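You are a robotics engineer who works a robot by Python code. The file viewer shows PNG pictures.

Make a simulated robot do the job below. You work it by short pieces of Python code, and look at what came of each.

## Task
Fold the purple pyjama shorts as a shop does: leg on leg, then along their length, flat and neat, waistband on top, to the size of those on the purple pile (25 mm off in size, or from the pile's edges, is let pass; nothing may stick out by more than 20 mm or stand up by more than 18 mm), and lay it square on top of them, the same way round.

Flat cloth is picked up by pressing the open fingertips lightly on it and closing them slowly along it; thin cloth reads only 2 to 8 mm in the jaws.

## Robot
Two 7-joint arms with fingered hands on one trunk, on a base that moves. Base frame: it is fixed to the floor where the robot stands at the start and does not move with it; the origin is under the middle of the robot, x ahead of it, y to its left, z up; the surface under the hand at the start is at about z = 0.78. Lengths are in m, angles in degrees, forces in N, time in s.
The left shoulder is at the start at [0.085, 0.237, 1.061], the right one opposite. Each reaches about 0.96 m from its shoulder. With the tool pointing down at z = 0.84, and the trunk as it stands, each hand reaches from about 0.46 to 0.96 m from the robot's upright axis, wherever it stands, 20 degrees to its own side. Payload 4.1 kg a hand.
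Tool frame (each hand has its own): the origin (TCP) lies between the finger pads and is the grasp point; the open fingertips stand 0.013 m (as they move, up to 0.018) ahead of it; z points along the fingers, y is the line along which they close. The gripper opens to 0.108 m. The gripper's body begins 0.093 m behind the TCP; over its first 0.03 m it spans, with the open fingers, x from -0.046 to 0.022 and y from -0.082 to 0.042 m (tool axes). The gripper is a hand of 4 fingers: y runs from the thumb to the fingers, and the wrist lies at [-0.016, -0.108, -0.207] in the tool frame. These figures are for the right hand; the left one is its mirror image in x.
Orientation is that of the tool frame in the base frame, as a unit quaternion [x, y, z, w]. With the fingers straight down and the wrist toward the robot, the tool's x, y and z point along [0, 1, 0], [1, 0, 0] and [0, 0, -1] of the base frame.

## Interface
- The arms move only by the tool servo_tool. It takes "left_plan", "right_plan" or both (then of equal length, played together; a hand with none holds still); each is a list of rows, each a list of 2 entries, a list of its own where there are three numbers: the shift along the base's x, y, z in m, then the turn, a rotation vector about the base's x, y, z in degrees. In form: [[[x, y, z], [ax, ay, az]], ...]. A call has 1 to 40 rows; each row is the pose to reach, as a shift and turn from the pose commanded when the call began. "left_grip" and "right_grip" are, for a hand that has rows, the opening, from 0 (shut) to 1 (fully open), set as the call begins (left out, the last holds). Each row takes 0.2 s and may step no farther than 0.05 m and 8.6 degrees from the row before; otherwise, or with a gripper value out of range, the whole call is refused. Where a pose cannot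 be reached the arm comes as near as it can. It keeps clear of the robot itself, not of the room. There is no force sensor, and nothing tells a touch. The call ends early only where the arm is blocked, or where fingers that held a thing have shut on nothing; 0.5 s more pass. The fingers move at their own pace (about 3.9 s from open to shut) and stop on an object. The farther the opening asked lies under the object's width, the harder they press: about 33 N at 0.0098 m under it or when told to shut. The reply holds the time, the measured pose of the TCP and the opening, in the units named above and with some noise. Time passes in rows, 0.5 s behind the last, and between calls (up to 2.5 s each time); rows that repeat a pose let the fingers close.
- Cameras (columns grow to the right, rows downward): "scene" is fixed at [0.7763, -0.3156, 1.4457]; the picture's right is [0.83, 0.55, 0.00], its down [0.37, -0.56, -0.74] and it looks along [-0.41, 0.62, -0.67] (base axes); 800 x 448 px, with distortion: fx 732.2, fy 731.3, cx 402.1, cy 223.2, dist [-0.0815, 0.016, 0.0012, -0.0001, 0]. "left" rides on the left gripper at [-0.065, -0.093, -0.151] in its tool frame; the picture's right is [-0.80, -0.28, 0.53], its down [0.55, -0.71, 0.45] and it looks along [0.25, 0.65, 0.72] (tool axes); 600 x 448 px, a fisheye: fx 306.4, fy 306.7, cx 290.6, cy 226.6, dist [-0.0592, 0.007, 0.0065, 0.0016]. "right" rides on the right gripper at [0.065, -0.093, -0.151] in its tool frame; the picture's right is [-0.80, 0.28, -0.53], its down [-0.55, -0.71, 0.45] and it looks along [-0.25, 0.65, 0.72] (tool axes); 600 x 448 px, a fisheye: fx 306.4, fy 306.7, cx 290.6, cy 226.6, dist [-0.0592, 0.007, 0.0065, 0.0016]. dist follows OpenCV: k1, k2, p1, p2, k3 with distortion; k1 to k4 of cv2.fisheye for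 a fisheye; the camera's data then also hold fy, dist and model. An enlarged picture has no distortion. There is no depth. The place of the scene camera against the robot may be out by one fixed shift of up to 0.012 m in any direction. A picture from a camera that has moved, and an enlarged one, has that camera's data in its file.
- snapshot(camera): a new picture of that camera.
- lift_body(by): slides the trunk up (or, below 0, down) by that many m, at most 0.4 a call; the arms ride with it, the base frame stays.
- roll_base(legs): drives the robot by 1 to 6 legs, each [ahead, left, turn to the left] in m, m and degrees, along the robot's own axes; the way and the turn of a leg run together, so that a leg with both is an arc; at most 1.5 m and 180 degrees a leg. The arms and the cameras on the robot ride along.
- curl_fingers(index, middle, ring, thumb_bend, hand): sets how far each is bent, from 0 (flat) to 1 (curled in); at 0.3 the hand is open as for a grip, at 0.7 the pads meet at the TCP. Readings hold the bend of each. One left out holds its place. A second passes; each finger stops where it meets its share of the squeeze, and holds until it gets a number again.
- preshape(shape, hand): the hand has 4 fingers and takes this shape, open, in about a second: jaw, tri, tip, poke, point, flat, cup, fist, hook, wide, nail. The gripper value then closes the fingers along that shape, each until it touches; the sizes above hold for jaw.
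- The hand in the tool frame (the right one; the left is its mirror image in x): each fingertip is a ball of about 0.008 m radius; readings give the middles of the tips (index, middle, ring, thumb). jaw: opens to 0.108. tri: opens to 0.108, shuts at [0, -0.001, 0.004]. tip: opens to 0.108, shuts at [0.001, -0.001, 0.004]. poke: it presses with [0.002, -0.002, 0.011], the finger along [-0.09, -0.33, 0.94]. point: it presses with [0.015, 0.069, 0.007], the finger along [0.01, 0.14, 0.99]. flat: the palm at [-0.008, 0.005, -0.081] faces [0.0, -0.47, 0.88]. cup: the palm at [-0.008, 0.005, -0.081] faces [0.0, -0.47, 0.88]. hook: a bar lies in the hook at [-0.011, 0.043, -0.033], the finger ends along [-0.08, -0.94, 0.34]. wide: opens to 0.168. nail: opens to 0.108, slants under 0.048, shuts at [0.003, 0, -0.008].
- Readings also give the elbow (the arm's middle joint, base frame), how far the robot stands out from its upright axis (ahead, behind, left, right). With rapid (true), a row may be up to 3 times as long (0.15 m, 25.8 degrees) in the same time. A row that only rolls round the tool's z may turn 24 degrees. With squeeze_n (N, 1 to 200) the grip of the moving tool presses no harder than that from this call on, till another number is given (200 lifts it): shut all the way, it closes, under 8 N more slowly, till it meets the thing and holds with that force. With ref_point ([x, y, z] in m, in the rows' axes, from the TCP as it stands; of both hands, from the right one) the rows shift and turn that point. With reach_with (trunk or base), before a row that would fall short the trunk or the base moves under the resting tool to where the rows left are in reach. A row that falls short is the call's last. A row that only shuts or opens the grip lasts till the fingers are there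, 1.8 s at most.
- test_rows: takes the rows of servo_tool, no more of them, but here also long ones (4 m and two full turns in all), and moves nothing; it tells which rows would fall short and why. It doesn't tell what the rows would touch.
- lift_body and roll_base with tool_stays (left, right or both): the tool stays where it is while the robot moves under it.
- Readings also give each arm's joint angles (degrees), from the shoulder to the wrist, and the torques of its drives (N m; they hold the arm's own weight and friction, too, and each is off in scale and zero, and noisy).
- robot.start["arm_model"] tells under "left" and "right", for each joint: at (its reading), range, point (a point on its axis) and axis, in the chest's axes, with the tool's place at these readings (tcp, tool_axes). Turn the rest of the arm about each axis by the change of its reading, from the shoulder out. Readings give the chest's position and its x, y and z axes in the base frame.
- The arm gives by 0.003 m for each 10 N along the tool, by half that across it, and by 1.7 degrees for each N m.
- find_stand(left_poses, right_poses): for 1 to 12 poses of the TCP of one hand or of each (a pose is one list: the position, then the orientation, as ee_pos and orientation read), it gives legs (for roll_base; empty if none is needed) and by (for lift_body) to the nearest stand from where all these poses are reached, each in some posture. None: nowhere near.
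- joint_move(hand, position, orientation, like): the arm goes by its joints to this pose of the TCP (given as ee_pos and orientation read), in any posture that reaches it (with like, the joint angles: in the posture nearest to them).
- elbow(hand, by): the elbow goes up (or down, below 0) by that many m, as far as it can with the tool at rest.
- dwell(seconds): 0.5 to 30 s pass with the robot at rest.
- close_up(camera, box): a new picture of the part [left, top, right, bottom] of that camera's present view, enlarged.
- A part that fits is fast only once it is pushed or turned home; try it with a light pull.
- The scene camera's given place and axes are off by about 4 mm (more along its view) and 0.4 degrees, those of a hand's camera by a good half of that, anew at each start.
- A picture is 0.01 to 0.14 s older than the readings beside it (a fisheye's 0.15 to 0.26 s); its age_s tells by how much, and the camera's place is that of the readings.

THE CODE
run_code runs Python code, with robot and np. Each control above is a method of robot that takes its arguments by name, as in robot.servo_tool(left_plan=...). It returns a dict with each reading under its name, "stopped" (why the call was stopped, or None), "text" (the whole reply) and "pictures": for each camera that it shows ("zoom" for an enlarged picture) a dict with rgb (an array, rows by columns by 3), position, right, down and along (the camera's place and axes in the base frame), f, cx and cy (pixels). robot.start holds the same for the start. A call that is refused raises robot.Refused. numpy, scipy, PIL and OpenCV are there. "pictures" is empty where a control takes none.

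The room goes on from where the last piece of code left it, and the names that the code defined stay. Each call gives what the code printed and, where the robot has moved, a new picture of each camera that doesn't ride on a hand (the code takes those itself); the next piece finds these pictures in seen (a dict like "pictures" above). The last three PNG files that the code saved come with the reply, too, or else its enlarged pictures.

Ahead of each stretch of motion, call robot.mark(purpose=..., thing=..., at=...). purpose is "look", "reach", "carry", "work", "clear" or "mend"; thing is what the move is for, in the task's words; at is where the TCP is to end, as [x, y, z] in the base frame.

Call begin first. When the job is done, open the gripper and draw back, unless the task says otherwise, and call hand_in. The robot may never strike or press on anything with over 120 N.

Request:
begin()

```text
The code runs in /workdir/runs/start0.
clock: 0.0
left_ee_pos: [0.5393, 0.3513, 1.0326]
left_orientation: [0.708, 0.707, 0.0, 0.0]
left_width: 0.1075
left_shape: jaw
left_bend: [0.3, 0.3, 0.3, 0.3]
left_fingertips: [[-0.0097, 0.062, 0.0038], [0.0095, 0.0613, 0.0043], [0.028, 0.0623, -0.0007], [0.0072, -0.061, 0.0014]]
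left_joint angles: [45.0, 76.0, -8.4, 133.0, 76.0, -100.5, 56.0]
left_joint torques: [11.02, 11.7, 4.49, -2.51, -1.8, 0.19, 0.17]
left_elbow: [0.25, 0.584, 1.042]
right_ee_pos: [0.5537, -0.1006, 1.0883]
right_orientation: [0.707, 0.707, 0.002, 0.004]
right_width: 0.1079
right_shape: jaw
right_bend: [0.3, 0.3, 0.3, 0.3]
right_fingertips: [[0.0087, 0.0603, 0.0043], [-0.0099, 0.0626, 0.0034], [-0.028, 0.0627, 0.0001], [-0.0071, -0.061, 0.0018]]
right_joint angles: [96.2, 56.7, -50.8, 106.6, -102.5, 100.9, -112.7]
right_joint torques: [20.34, 4.6, 9.34, -1.94, -0.06, -0.35, 0.13]
right_elbow: [0.399, -0.431, 1.196]
trunk travel left (down, up): [-0.562, 0.378]
robot x, y, heading: [-0.0015, -0.0, 0.0]
stands out: [0.64, 0.29, 0.66, 0.5]
chest position: [0.004, 0.001, 1.0546]
chest axes: [[1.0, 0.0, -0.0038], [0.0, 1.0, -0.0009], [0.0038, 0.0009, 1.0]]
at 0 s; pictures: scene
```

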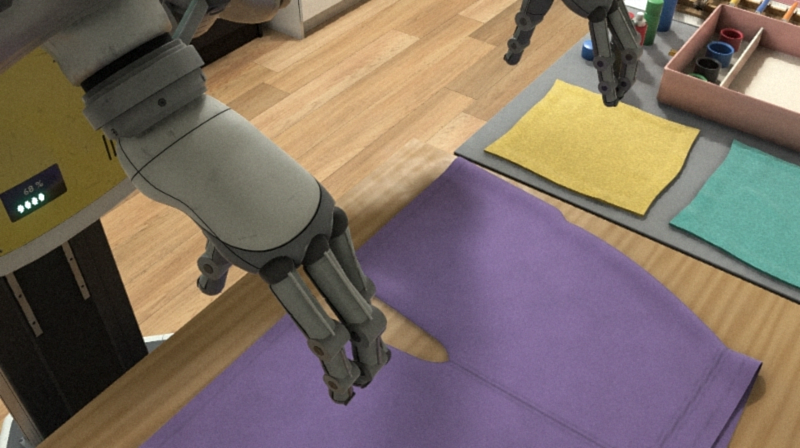

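```python
from PIL import Image
import json
print(robot.start.keys())
for k,v in robot.start.items():
    if k not in('pictures','text'): print(k, v)
def save(p,name):
    Image.fromarray(p['rgb']).save(name)
P={}
for c in ['scene','left','right']:
    r=robot.snapshot(camera=c)
    p=r['pictures'][c]; P[c]=p
    print(c,{k:v for k,v in p.items() if k!='rgb'})
    save(p,f'{c}0.png')
```

```text
dict_keys(['stopped', 'text', 'clock', 'left_ee_pos', 'left_orientation', 'left_width', 'left_shape', 'left_bend', 'left_fingertips', 'left_joint angles', 'left_joint torques', 'left_elbow', 'right_ee_pos', 'right_orientation', 'right_width', 'right_shape', 'right_bend', 'right_fingertips', 'right_joint angles', 'right_joint torques', 'right_elbow', 'trunk travel left (down, up)', 'robot x, y, heading', 'stands out', 'chest position', 'chest axes', 'pictures', 'arm_model'])
stopped None
clock 0.0
left_ee_pos [0.5393, 0.3513, 1.0326]
left_orientation [0.708, 0.707, 0.0, 0.0]
left_width 0.1075
left_shape jaw
left_bend [0.3, 0.3, 0.3, 0.3]
left_fingertips [[-0.0097, 0.062, 0.0038], [0.0095, 0.0613, 0.0043], [0.028, 0.0623, -0.0007], [0.0072, -0.061, 0.0014]]
left_joint angles [45.0, 76.0, -8.4, 133.0, 76.0, -100.5, 56.0]
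left_joint torques [11.02, 11.7, 4.49, -2.51, -1.8, 0.19, 0.17]
left_elbow [0.25, 0.584, 1.042]
right_ee_pos [0.5537, -0.1006, 1.0883]
right_orientation [0.707, 0.707, 0.002, 0.004]
right_width 0.1079
right_shape jaw
right_bend [0.3, 0.3, 0.3, 0.3]
right_fingertips [[0.0087, 0.0603, 0.0043], [-0.0099, 0.0626, 0.0034], [-0.028, 0.0627, 0.0001], [-0.0071, -0.061, 0.0018]]
right_joint angles [96.2, 56.7, -50.8, 106.6, -102.5, 100.9, -112.7]
right_joint torques [20.34, 4.6, 9.34, -1.94, -0.06, -0.35, 0.13]
right_elbow [0.399, -0.431, 1.196]
trunk travel left (down, up) [-0.562, 0.378]
robot x, y, heading [-0.0015, -0.0, 0.0]
stands out [0.64, 0.29, 0.66, 0.5]
chest position [0.004, 0.001, 1.0546]
chest axes [[1.0, 0.0, -0.0038], [0.0, 1.0, -0.0009], [0.0038, 0.0009, 1.0]]
arm_model {'left': {'at': [45.01, 76.05, -8.37, 133.04, 76.0, -100.48, 56.05], 'range': [[-66.0, 170.0], [-23.0, 147.0], [-147.0, 147.0], [2.0, 144.0], [-164.0, 164.0], [-115.0, 115.0], [-172.0, 172.0]], 'point': [[0.066, 0.1647, 0.0007], [0.0814, 0.2364, 0.0069], [0.1234, 0.3427, -0.0039], [0.2463, 0.5829, -0.0113], [0.3059, 0.5125, 0.049], [0.4217, 0.3654, 0.1891], [0.4551, 0.3654, 0.1454]], 'axis': [[0.0011, -0.9551, -0.2964], [0.7045, -0.2096, 0.6781], [-0.3661, -0.9258, 0.0942], [0.499, -0.2807, -0.8199], [-0.3242, 0.8169, -0.477], [-0.6592, -0.5568, -0.5055], [-0.6083, -0.0005, 0.7937]], 'slides': [False, False, False, False, False, False, False], 'tcp': [0.5316, 0.3494, -0.017], 'tool_axes': [[0.0013, 1.0, 0.0017], [1.0, -0.0013, 0.0081], [0.0081, 0.0017, -1.0]]}, 'right': {'at': [96.25, 56.71, -50.78, 106.6, -102.53, 100.88, -112.65], 'range': [[-66.0, 170.0], [-23.0, 147.0], [-147.0, 147.0], [2.0, 144.0], [-164.0, 164.0], [-115.0, 115.0], [-172.0, 172.0]], 'point': [[0.066, -0.1666, 0.0004], [0.0876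, -0.2331, 0.0235], [0.1755, -0.3001, 0.0545], [0.394, -0.4321, 0.1421], [0.4403, -0.347, 0.1948], [0.4339, -0.1184, 0.2431], [0.4677, -0.1185, 0.1997]], 'axis': [[-0.0011, -0.9556, 0.2946], [0.1124, -0.2929, -0.9495], [0.7658, -0.5833, 0.2706], [-0.4874, -0.2522, 0.836], [0.1831, 0.9066, 0.3802], [-0.7277, 0.385, -0.5677], [0.6146, -0.0015, -0.7888]], 'slides': [False, False, False, False, False, False, False], 'tcp': [0.5455, -0.1026, 0.0379], 'tool_axes': [[0.0008, 1.0, -0.0013], [0.9999, -0.0008, 0.0161], [0.0161, -0.0013, -0.9999]]}}
scene {'position': array([ 0.7763, -0.3156,  1.4457]), 'right': array([0.8322, 0.5544, 0.    ]), 'down': array([ 0.373 , -0.5599, -0.7399]), 'along': array([-0.4102,  0.6158, -0.6727]), 'f': 732.2, 'cx': 402.1, 'cy': 223.2, 'fy': 731.3, 'dist': array([-0.0815,  0.016 ,  0.0012, -0.0001,  0.    ]), 'model': 'radial', 'age_s': 0.068}
left {'position': array([0.4462, 0.2861, 1.1842]), 'right': array([-0.2845, -0.7974, -0.5322]), 'down': array([-0.7047,  0.5503, -0.4478]), 'along': array([ 0.6499,  0.2477, -0.7185]), 'f': 306.4, 'cx': 290.6, 'cy': 226.6, 'fy': 306.7, 'dist': array([-0.0592,  0.007 ,  0.0065,  0.0016]), 'model': 'fisheye', 'age_s': 0.187}
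right {'position': array([ 0.4598, -0.0352,  1.2389]), 'right': array([ 0.2777, -0.7965,  0.5372]), 'down': array([-0.7029, -0.5497, -0.4515]), 'along': array([ 0.6549, -0.2521, -0.7125]), 'f': 306.4, 'cx': 290.6, 'cy': 226.6, 'fy': 306.7, 'dist': array([-0.0592,  0.007 ,  0.0065,  0.0016]), 'model': 'fisheye', 'age_s': 0.213}
at 0 s; pictures: scene0.png, left0.png, right0.png
```

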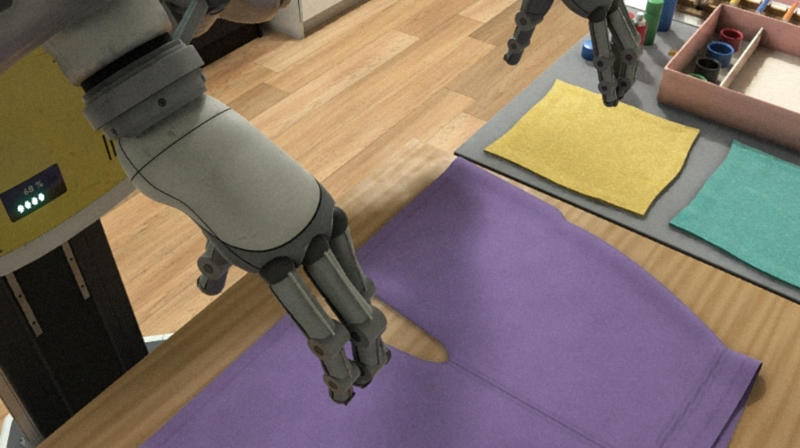

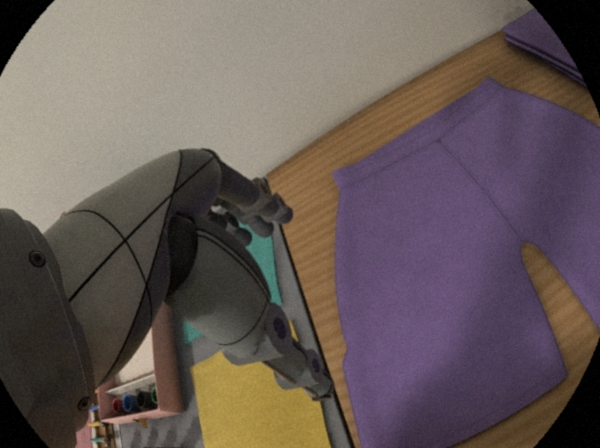

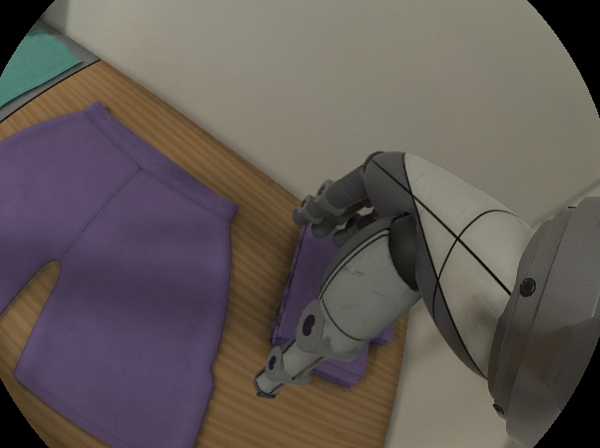

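```python
import cv2
def proj(p,X):
    X=np.asarray(X,float); sh=X.shape[:-1]; X=X.reshape(-1,3)
    d=X-p['position']
    x=d@p['right'];y=d@p['down'];z=d@p['along']
    fy=p.get('fy',p['f']); dist=p.get('dist',None)
    if p.get('model')=='fisheye':
        r=np.hypot(x,y); th=np.arctan2(r,z)
        k=dist; thd=th*(1+k[0]*th**2+k[1]*th**4+k[2]*th**6+k[3]*th**8)
        s=thd/np.maximum(r,1e-9); u=x*s; v=y*s
        bad=th>1.35
    else:
        a=x/z;b=y/z; bad=z<=0
        if dist is not None:
            k1,k2,p1,p2,k3=dist; r2=a*a+b*b
            f=1+k1*r2+k2*r2**2+k3*r2**3
            u=a*f+2*p1*a*b+p2*(r2+2*a*a); v=b*f+p1*(r2+2*b*b)+2*p2*a*b
            bad=bad|(r2>1.2)
        else: u,v=a,b
    uv=np.stack([u*p['f']+p['cx'],v*fy+p['cy']],-1); uv[bad]=-1e4
    return uv.reshape(sh+(2,))
def ray(p,uv):
    uv=np.asarray(uv,float).reshape(-1,1,2)
    fy=p.get('fy',p['f'])
    K=np.array([[p['f'],0,p['cx']],[0,fy,p['cy']],[0,0,1]])
    if p.get('model')=='fisheye':
        n=cv2.fisheye.undistortPoints(uv,K,np.array(p['dist'],float))
    else:
        n=cv2.undistortPoints(uv,K,np.array(p['dist'],float) if p.get('dist') is not None else None)
    n=n.reshape(-1,2)
    d=n[:,:1]*p['right']+n[:,1:]*p['down']+p['along']
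    return d/np.linalg.norm(d,axis=1,keepdims=True)
def back(p,uv,z=0.78):
    d=ray(p,uv); t=(z-p['position'][2])/d[:,2]
    return p['position']+d*t[:,None]
def tri(ps,uvs):
    A=np.zeros((3,3));b=np.zeros(3);L=[]
    for p,uv in zip(ps,uvs):
        d=ray(p,uv)[0];M=np.eye(3)-np.outer(d,d);A+=M;b+=M@p['position'];L.append((M,p['position']))
    X=np.linalg.solve(A,b)
    return X,[float(np.linalg.norm(M@(X-o))) for M,o in L]
def ortho(p,z=0.78,xr=(0.25,1.05),yr=(-0.75,0.5),res=0.001,grid=True,name=None):
    xs=np.arange(xr[1],xr[0],-res); ys=np.arange(yr[1],yr[0],-res)
    Y,X=np.meshgrid(ys,xs)
    uv=proj(p,np.stack([X,Y,np.full_like(X,z)],-1)).astype(np.float32)
    im=cv2.remap(p['rgb'],uv[...,0],uv[...,1],cv2.INTER_CUBIC)
    im=np.ascontiguousarray(im)
    if grid:
        o=im.copy()
        st=0.1 if res>0.0007 else 0.05
        for x in np.arange(np.ceil(xr[0]/st)*st,xr[1],st):
            r=int(round((xr[1]-x)/res)); cv2.line(o,(0,r),(im.shape[1],r),(255,255,255),1); cv2.putText(im,f'{x:.2f}',(2,r-2),0,0.45,(255,255,0),1); cv2.putText(o,f'{x:.2f}',(2,r-2),0,0.45,(255,255,0),1)
        for y in np.arange(np.ceil(yr[0]/st)*st,yr[1],st):
            c=int(round((yr[1]-y)/res)); cv2.line(o,(c,0),(c,im.shape[0]),(255,255,255),1); cv2.putText(im,f'{y:.2f}',(c+2,12),0,0.45,(255,255,0),1); cv2.putText(o,f'{y:.2f}',(c+2,12),0,0.45,(255,255,0),1)
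        im=cv2.addWeighted(im,0.75,o,0.25,0)
    if name: Image.fromarray(im).save(name)
    return im
for c in P: ortho(P[c],name=f'o_{c}.png')
```

```text
at 0 s; pictures: o_scene.png, o_left.png, o_right.png
```

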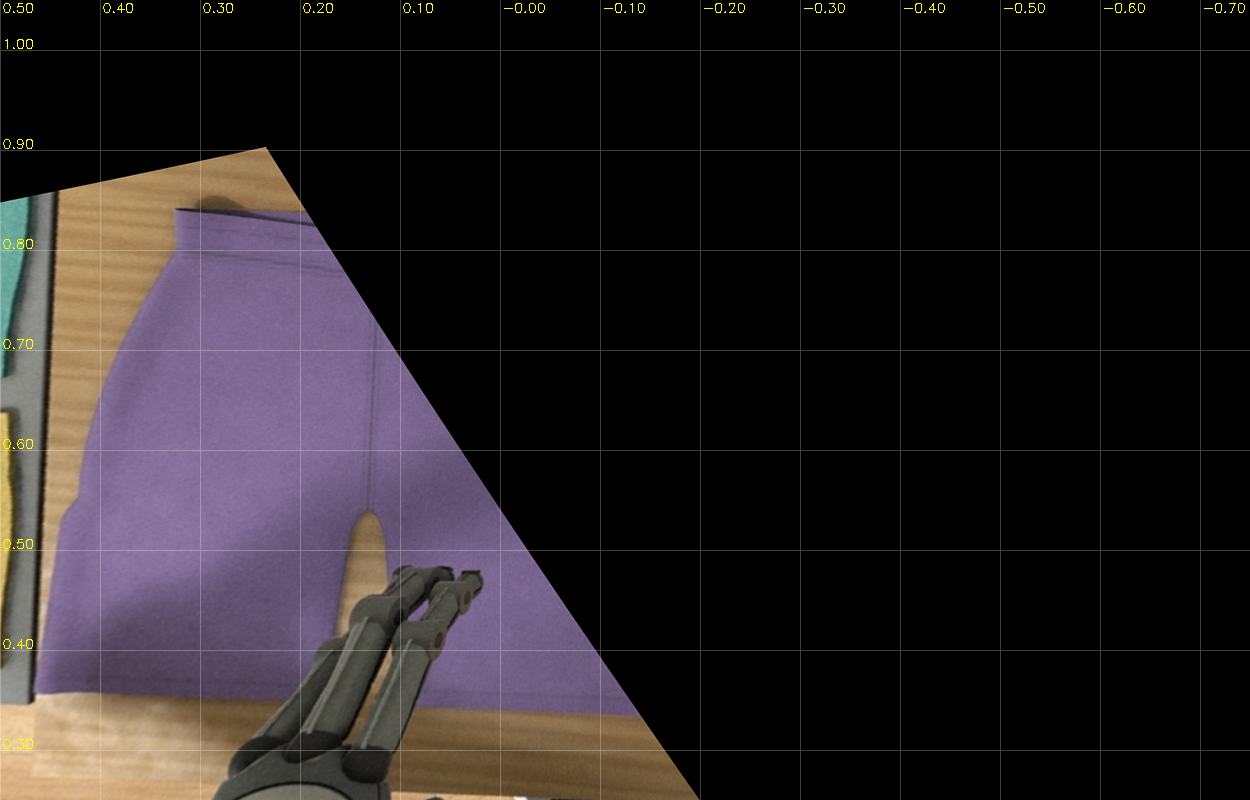

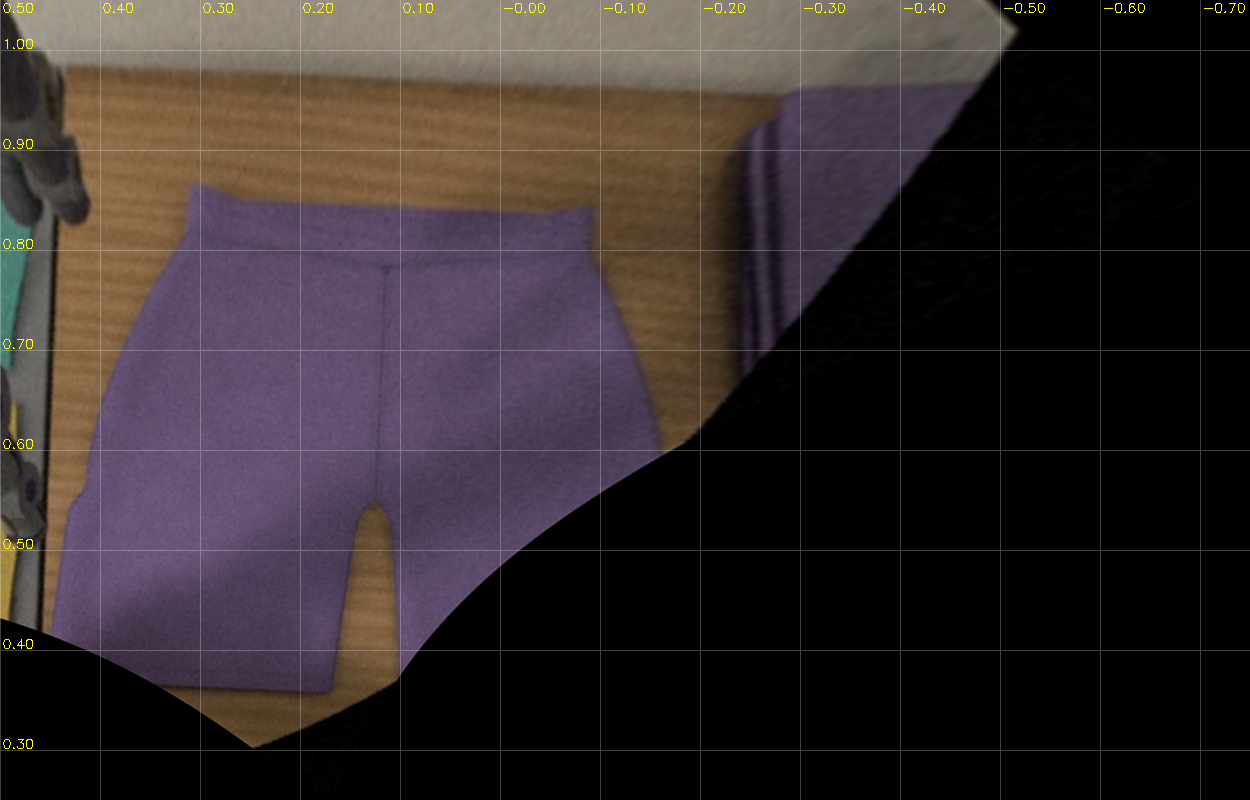

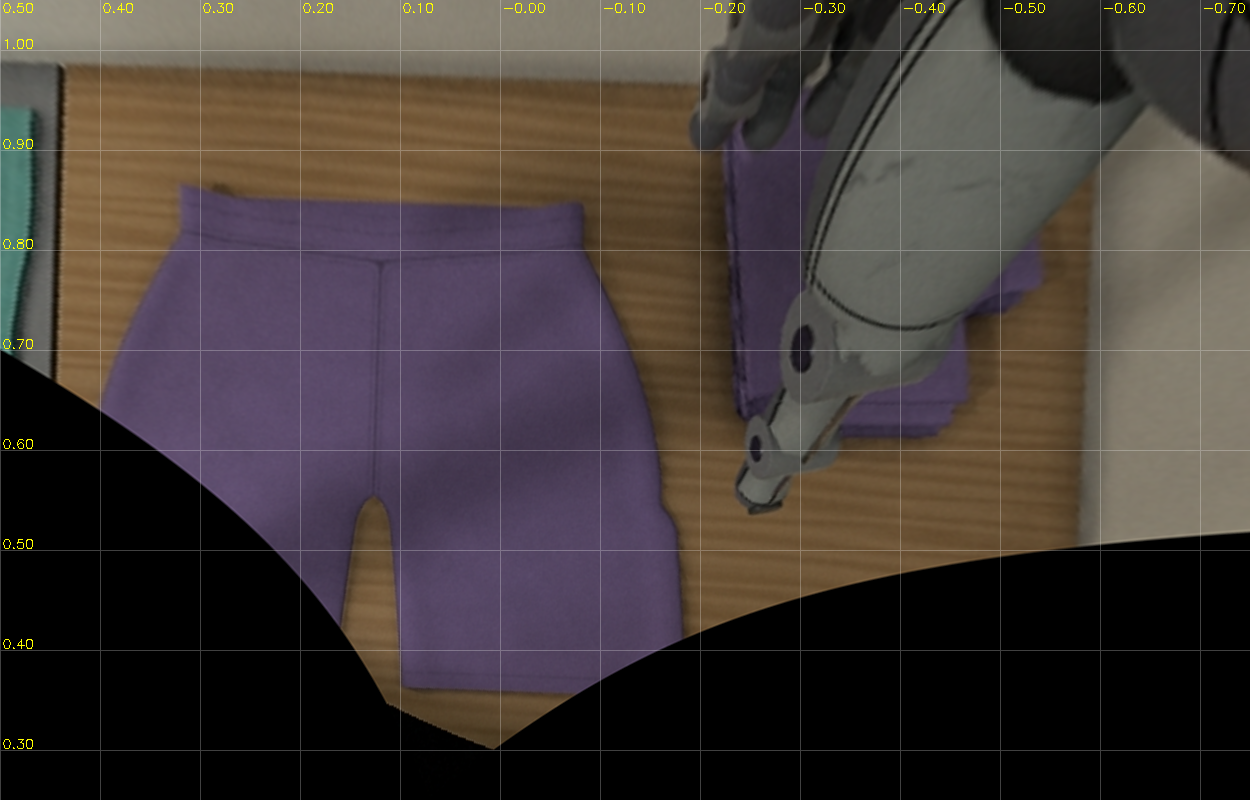

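```python
Z={}
r=robot.close_up(camera='right',box=[250,190,430,400]); Z['r']=r['pictures']['zoom']; save(Z['r'],'z1.png'); print(Z['r']['rgb'].shape)
r=robot.close_up(camera='left',box=[480,0,600,110]); Z['l']=r['pictures']['zoom']; save(Z['l'],'z2.png')
r=robot.close_up(camera='scene',box=[620,290,800,448]); Z['s']=r['pictures']['zoom']; save(Z['s'],'z3.png')
print({k:v for k,v in Z['r'].items() if k!='rgb'})
```

```text
(600, 600, 3)
{'position': array([ 0.4598, -0.0352,  1.2389]), 'right': array([ 0.2777, -0.7965,  0.5372]), 'down': array([-0.7029, -0.5497, -0.4515]), 'along': array([ 0.6549, -0.2521, -0.7125]), 'f': 703.1, 'cx': 149.5, 'cy': 91.9, 'age_s': 0.213}
at 0 s; pictures: z1.png, z2.png, z3.png
```

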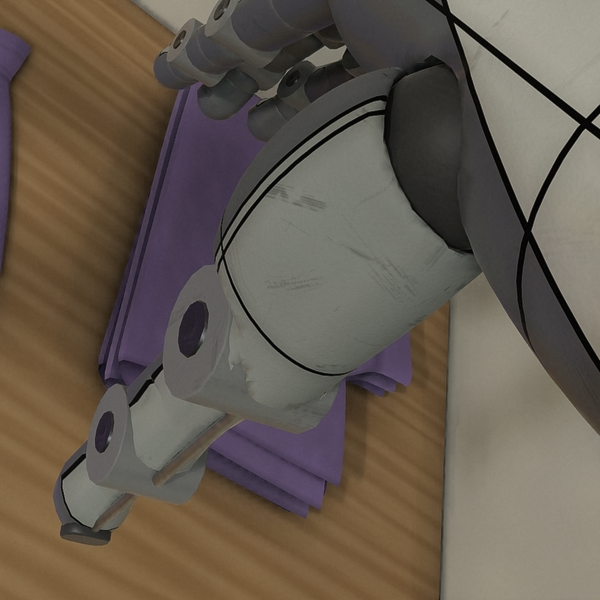

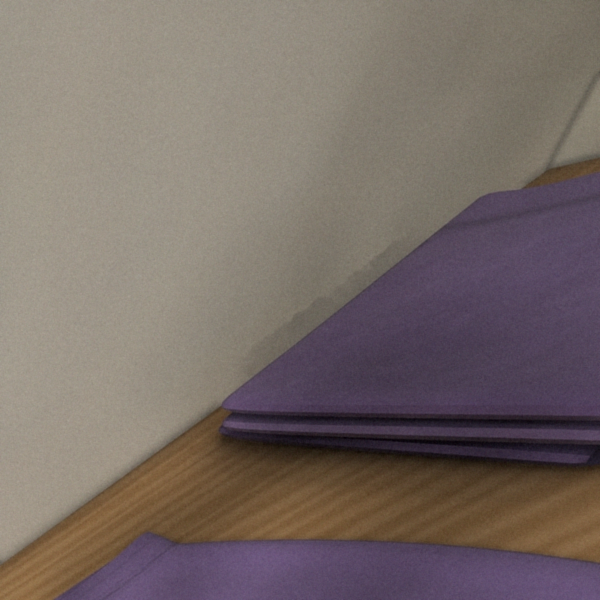

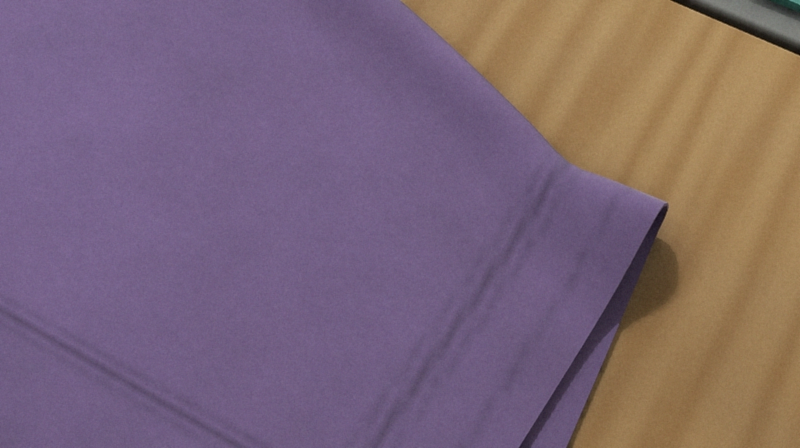

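```python
print(tri([P['left'],P['right'],P['scene']],[(527,241),(57,261),(448,356)]))
print(tri([P['left'],P['right']],[(527,241),(57,261)]))
print(tri([P['left'],P['right']],[(439,141),(139,168)]))
print(tri([P['left'],P['right']],[(334,173),(98,101)]))
print(tri([P['left'],P['right'],P['scene']],[(334,173),(98,101),(762,362)]))
print(tri([P['left'],P['right']],[(489,77),(238,207)]))
print(tri([Z['l'],Z['r']],[(222,408),(186,88)]))
a=ortho(Z['l'],z=0.815,xr=(0.55,1.0),yr=(-0.62,-0.15),res=0.0007)
b=ortho(Z['r'],z=0.815,xr=(0.55,1.0),yr=(-0.62,-0.15),res=0.0007)
Image.fromarray(np.clip(np.hstack([a,b])*1.5,0,255).astype(np.uint8)).save('a.png')
r=robot.close_up(camera='right',box=[320,310,410,400]); Z['r2']=r['pictures']['zoom']; save(Z['r2'],'z1.png')
r=robot.close_up(camera='left',box=[510,0,600,90]); Z['l2']=r['pictures']['zoom']; Image.fromarray(np.clip(Z['l2']['rgb']*1.7,0,255).astype(np.uint8)).save('z2.png')
```

```text
(array([0.54458234, 0.12398576, 0.79688537]), [0.00431977642337266, 0.005305654902697521, 0.0015540162822917254])
(array([0.54593727, 0.12345012, 0.7926379 ]), [0.004541186825227643, 0.004541186825227648])
(array([0.77687633, 0.11705045, 0.78794737]), [0.003236265125021584, 0.0032362651250217415])
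(array([0.85244249, 0.30525176, 0.79055756]), [0.0015601715262202505, 0.001560171526220141])
(array([0.84162041, 0.30209036, 0.8014497 ]), [0.0030177258273199115, 0.0052277118524354255, 0.0029038057892994723])
(array([ 0.83043808, -0.08004025,  0.79353188]), [0.002532062887695869, 0.002532062887695848])
(array([ 0.880429  , -0.21250201,  0.82403401]), [0.008116066190060073, 0.008116066190060096])
at 0 s; pictures: a.png, z1.png, z2.png
```

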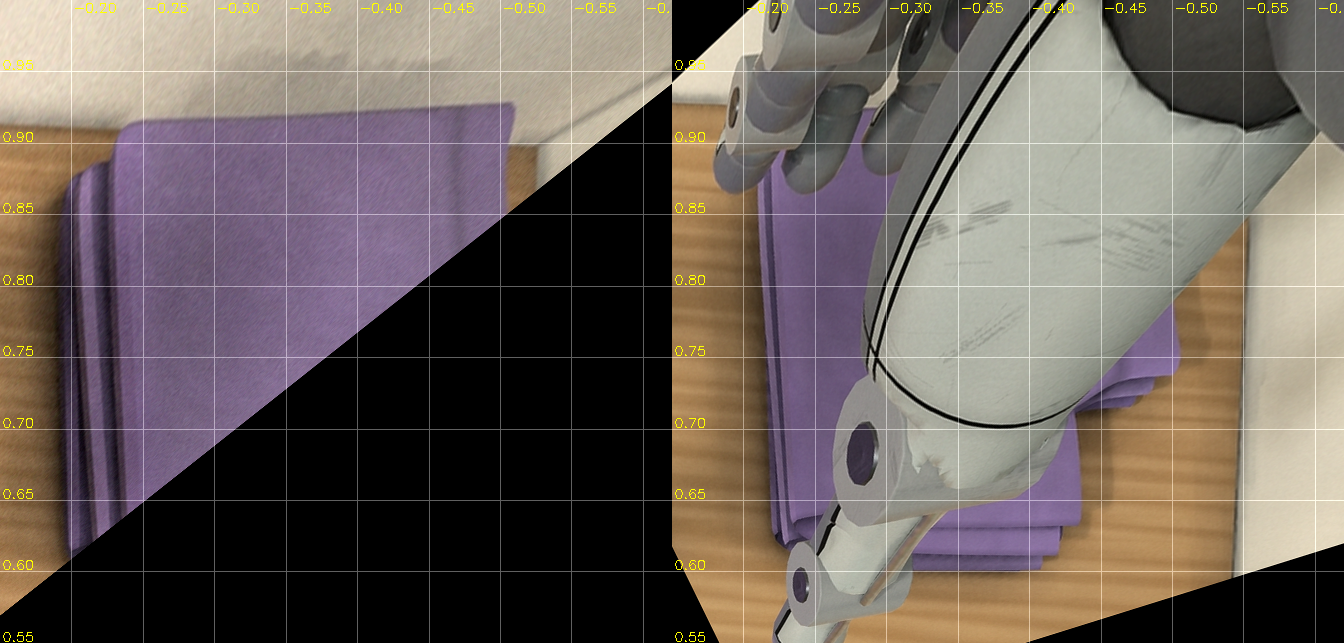

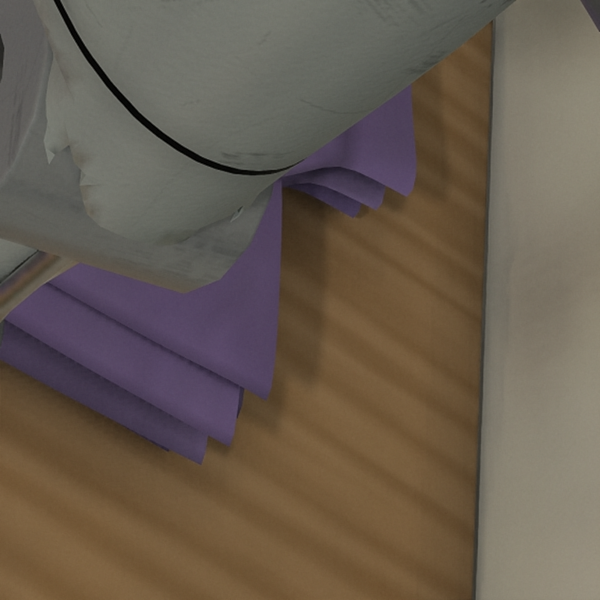

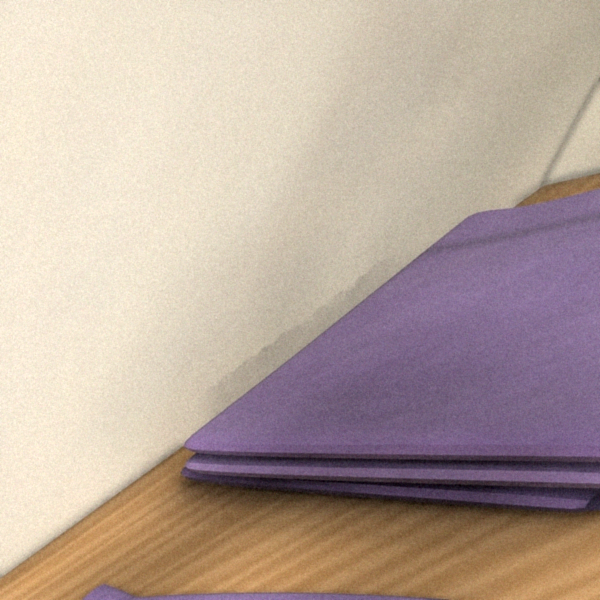

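```python
r=robot.close_up(camera='scene',box=[0,230,390,448]); Z['s2']=r['pictures']['zoom']; Image.fromarray(np.clip(Z['s2']['rgb']*1.3,0,255).astype(np.uint8)).save('z1.png')
r=robot.close_up(camera='scene',box=[300,90,600,258]); Z['s3']=r['pictures']['zoom']; save(Z['s3'],'z2.png')
ortho(P['scene'],xr=(0.0,0.95),yr=(-0.3,0.9),name='a.png');
```

```text
at 0 s; pictures: z1.png, z2.png, a.png
```

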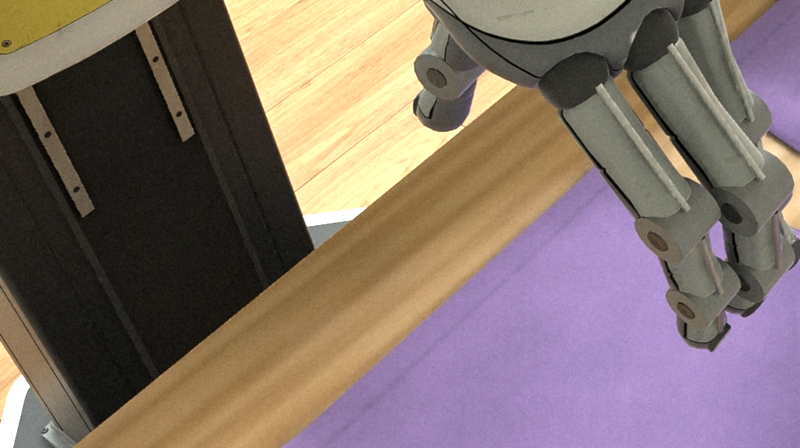

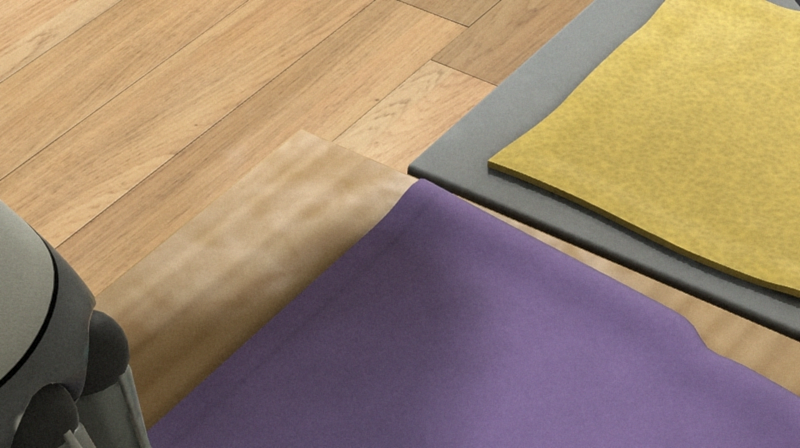

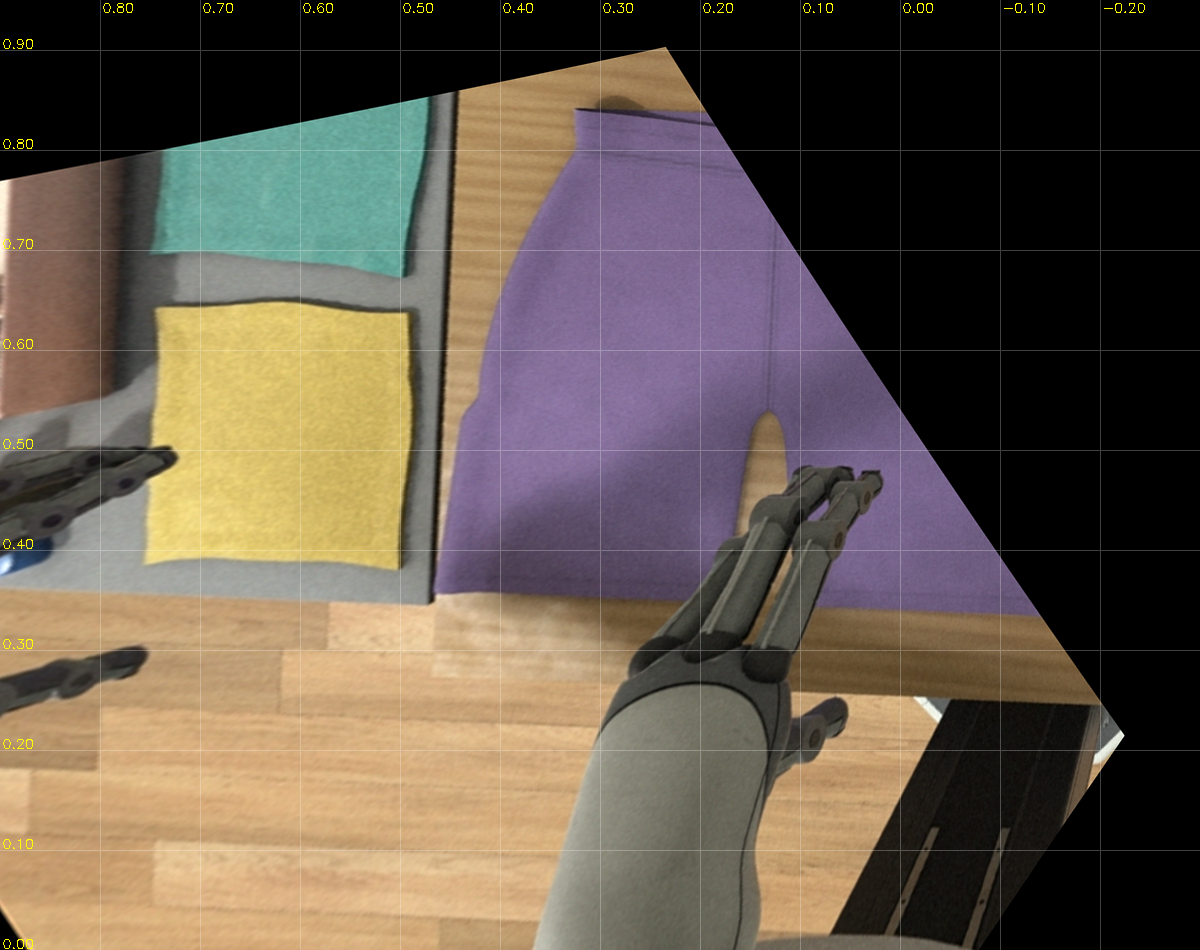

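```python
from scipy.spatial.transform import Rotation as Rot
from scipy.optimize import least_squares
for z in (0.15,0.25,0.35):
    print(z, back(Z['s2'],[(305,215),(360,208),(20,378),(0,420)],z).round(3).tolist())
print('edge',back(Z['s2'],[(75,446),(515,88)],0.78).round(3), back(Z['s3'],[(302,128),(100,295),(408,172),(420,180)],0.78).round(3))
AM=robot.start['arm_model']
def fk(h,q):
    m=AM[h]; R=np.eye(3); t=np.zeros(3); pts=[]
    for i in range(7):
        p=np.array(m['point'][i]); a=np.array(m['axis'][i]); a=a/np.linalg.norm(a)
        pts.append(R@p+t)
        th=np.radians(q[i]-m['at'][i]); K=np.array([[0,-a[2],a[1]],[a[2],0,-a[0]],[-a[1],a[0],0]])
        Ri=np.eye(3)+np.sin(th)*K+(1-np.cos(th))*K@K
        t=t+R@(p-Ri@p); R=R@Ri
    return R@np.array(m['tcp'])+t, R@np.array(m['tool_axes']).T, np.array(pts)
def chest(stand):
    x,y,hd,dz=stand
    Rz=Rot.from_euler('z',hd,degrees=True).as_matrix()
    return np.array([x,y,1.0546+dz])+Rz@np.array([0.0055,0.001,0]), Rz
def ik(h,pos,Rm,stand,q0,w=0.002):
    c,Rz=chest(stand); p=Rz.T@(np.array(pos)-c); Rt=Rz.T@Rm
    rg=np.array(AM[h]['range']); lo,hi=rg[:,0]+3,rg[:,1]-3
    q0=np.clip(q0,lo+.01,hi-.01)
    def f(q):
        t,R,_=fk(h,q)
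        return np.r_[(t-p)*10,Rot.from_matrix(R@Rt.T).as_rotvec()*3,w*np.radians(q-q0)*10]
    s=least_squares(f,q0,bounds=(lo,hi),xtol=1e-5,ftol=1e-6)
    t,R,pts=fk(h,s.x)
    return s.x,np.linalg.norm(t-p),np.degrees(Rot.from_matrix(R@Rt.T).magnitude()),pts@Rz.T+c
R0=np.array([[0,1,0],[1,0,0],[0,0,-1.]])
def ori(yaw,tilt=0,lean=0):
    # tilt>0: tool z swings toward tool +y (wrist goes to the thumb side); lean: about tool y (tool z swings toward tool +x)
    return Rot.from_euler('z',yaw,degrees=True).as_matrix()@R0@Rot.from_euler('x',-tilt,degrees=True).as_matrix()@Rot.from_euler('y',lean,degrees=True).as_matrix()
print(ori(0,20)[:,2],ori(0,0,20)[:,2])
for h in('left','right'): print(fk(h,AM[h]['at'])[0], fk(h,AM[h]['at'])[1].round(2))
```

```text
0.15 [[-0.289, 0.227, 0.15], [-0.245, 0.268, 0.15], [-0.368, -0.079, 0.15], [-0.342, -0.12, 0.15]]
0.25 [[-0.207, 0.185, 0.25], [-0.166, 0.223, 0.25], [-0.28, -0.098, 0.25], [-0.255, -0.135, 0.25]]
0.35 [[-0.125, 0.143, 0.35], [-0.087, 0.178, 0.35], [-0.192, -0.116, 0.35], [-0.169, -0.15, 0.35]]
edge [[ 0.247 -0.203  0.78 ]
 [ 0.26   0.107  0.78 ]] [[0.275 0.469 0.78 ]
 [0.268 0.283 0.78 ]
 [0.349 0.467 0.78 ]
 [0.358 0.464 0.78 ]]
[ 0.34202014  0.         -0.93969262] [ 0.          0.34202014 -0.93969262]
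[ 0.5316  0.3494 -0.017 ] [[ 0.    1.    0.01]
 [ 1.   -0.    0.  ]
 [ 0.    0.01 -1.  ]]
[ 0.5455 -0.1026  0.0379] [[ 0.    1.    0.02]
 [ 1.   -0.   -0.  ]
 [-0.    0.02 -1.  ]]
at 0 s; pictures: none, as the robot has not moved
```

```python
def mask_purple(im):
    im=im.astype(float); r,g,b=im[...,0],im[...,1],im[...,2]
    return ((b>g*1.12)&(b>r*0.98)&(b>25)).astype(np.uint8)
ims=[]
for c in ['scene','left','right']:
    ims.append(ortho(P[c],z=0.787,xr=(0.3,0.9),yr=(-0.25,0.5),res=0.0007,grid=False))
base=ortho(P['scene'],z=0.787,xr=(0.3,0.9),yr=(-0.25,0.5),res=0.0007)
for im,col in zip(ims,[(255,0,0),(0,255,0),(0,200,255)]):
    m=cv2.morphologyEx(mask_purple(cv2.GaussianBlur(im,(5,5),0)),cv2.MORPH_OPEN,np.ones((3,3)))
    cs,_=cv2.findContours(m,cv2.RETR_EXTERNAL,cv2.CHAIN_APPROX_NONE)
    cv2.drawContours(base,[max(cs,key=cv2.contourArea)],-1,col,1)
Image.fromarray(base).save('a.png')
Rx=lambda a:Rot.from_euler('x',a,degrees=True).as_matrix()
def seq(h,poses,stand,q0):
    out=[];q=np.array(q0,float)
    for p,Rm in poses:
        q,e,a,pts=ik(h,p,Rm,stand,q); q,e,a,pts=ik(h,p,Rm,stand,q,w=0.0005)
        out.append((q.copy(),e,a,pts))
    return out
def show(o):
    for q,e,a,pts in o: print('  ',q.round(0),'err %.3f %.1f'%(e,a),'elb',pts[3].round(2),'wr',pts[5].round(2))
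qL=np.array(AM['left']['at']);qR=np.array(AM['right']['at'])
for stand in [(0,0.2,-35,0.0),(0,0.2,-35,0.12),(0,0.15,-25,0.1)]:
    print(stand)
    L=[((0.7,0.33,0.95),ori(-60)),((0.805,0.295,0.79),ori(-80)),((0.80,0.117,0.95),Rx(20)@ori(-80)),((0.795,-0.06,0.80),Rx(45)@ori(-80))]
    Rr=[((0.45,0.15,1.0),ori(45)),((0.39,0.43,0.79),ori(85)),((0.385,0.13,1.05),Rx(15)@ori(85)),((0.375,-0.17,0.80),Rx(30)@ori(85))]
    show(seq('left',L,stand,qL)); show(seq('right',Rr,stand,qR))
```

```text
(0, 0.2, -35, 0.0)
   [ 13.  65.  27. 119.  83. -99.   2.] err 0.000 0.0 elb [0.47 0.59 0.92] wr [0.66 0.43 1.16]
   [ 23.  55.   9.  89.  78. -91. -38.] err 0.000 0.0 elb [0.5  0.51 0.88] wr [0.8 0.4 1. ]
   [  61.   46.  -14.   80.   64. -112.  -19.] err 0.000 0.0 elb [0.59 0.34 0.99] wr [0.8  0.15 1.18]
   [ 87.  17. -85.  21.  90. -85. -27.] err 0.012 1.8 elb [0.51 0.1  1.05] wr [ 0.78 -0.12  1.03]
   [  92.   17.  -52.   97.  -97.   75. -162.] err 0.000 0.0 elb [ 0.28 -0.23  1.1 ] wr [0.38 0.06 1.21]
   [ 113.  -16.  -89.   82.  -90.   27. -169.] err 0.027 9.3 elb [0.32 0.01 1.13] wr [0.34 0.31 0.99]
   [  81.   14.  -34.  114.  -90.   80. -169.] err 0.075 17.9 elb [ 0.27 -0.24  1.03] wr [0.28 0.02 1.24]
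   [ 102.   43. -127.   82. -161.  -69. -124.] err 0.000 0.0 elb [ 0.16 -0.34  1.18] wr [ 0.38 -0.37  0.92]
(0, 0.2, -35, 0.12)
   [ -0.  61.  20. 120.  75. -84.  -4.] err 0.000 0.0 elb [0.42 0.62 1.  ] wr [0.66 0.43 1.16]
   [ 19.  51.   3.  81.  76. -79. -47.] err 0.000 0.0 elb [0.48 0.51 0.96] wr [0.8 0.4 1. ]
   [  50.   44.  -17.   83.   60. -102.  -21.] err 0.000 0.0 elb [0.56 0.36 1.04] wr [0.8  0.15 1.18]
   [ 79.  15. -89.  21.  90. -74. -25.] err 0.023 3.4 elb [0.5  0.1  1.11] wr [ 0.76 -0.11  1.03]
   [  83.   16.  -62.  101. -106.   66. -160.] err 0.000 0.0 elb [ 0.27 -0.24  1.16] wr [0.38 0.06 1.21]
   [ 101.  -20.  -99.   78.  -99.   21. -169.] err 0.034 8.8 elb [0.32 0.01 1.17] wr [0.34 0.29 1.  ]
   [ 142.   19. -126.  103. -128.  -44. -120.] err 0.000 0.0 elb [ 0.2  -0.09  1.49] wr [ 0.39 -0.03  1.22]
   [  93.   30. -139.   68. -150.  -73. -138.] err 0.000 0.0 elb [ 0.22 -0.31  1.21] wr [ 0.38 -0.37  0.92]
(0, 0.15, -25, 0.1)
   [ 14.  66.   6. 115.  81. -81.  -7.] err 0.000 0.0 elb [0.4  0.61 1.02] wr [0.66 0.43 1.16]
   [ 32.  50. -10.  74.  80. -79. -51.] err 0.000 0.0 elb [0.47 0.49 0.97] wr [0.8 0.4 1. ]
   [ 59.  40. -26.  77.  64. -99. -24.] err 0.000 0.0 elb [0.55 0.35 1.06] wr [0.8  0.15 1.18]
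   [ 82.   8. -90.  21.  90. -74. -27.] err 0.028 4.1 elb [0.49 0.1  1.1 ] wr [ 0.76 -0.1   1.03]
   [  86.   21.  -61.  106. -109.   70. -148.] err 0.000 0.0 elb [ 0.33 -0.26  1.16] wr [0.38 0.06 1.21]
   [ 103.  -20.  -99.   71.  -92.   22. -169.] err 0.020 6.5 elb [0.35 0.02 1.16] wr [0.35 0.31 1.  ]
   [ 108.   38.  -90.  123.  -90.   17. -169.] err 0.041 12.1 elb [ 0.27 -0.31  1.32] wr [ 0.31 -0.    1.2 ]
   [  95.   44. -138.   87. -150.  -61. -142.] err 0.000 0.0 elb [ 0.24 -0.38  1.23] wr [ 0.38 -0.37  0.92]
at 0 s; pictures: a.png
```

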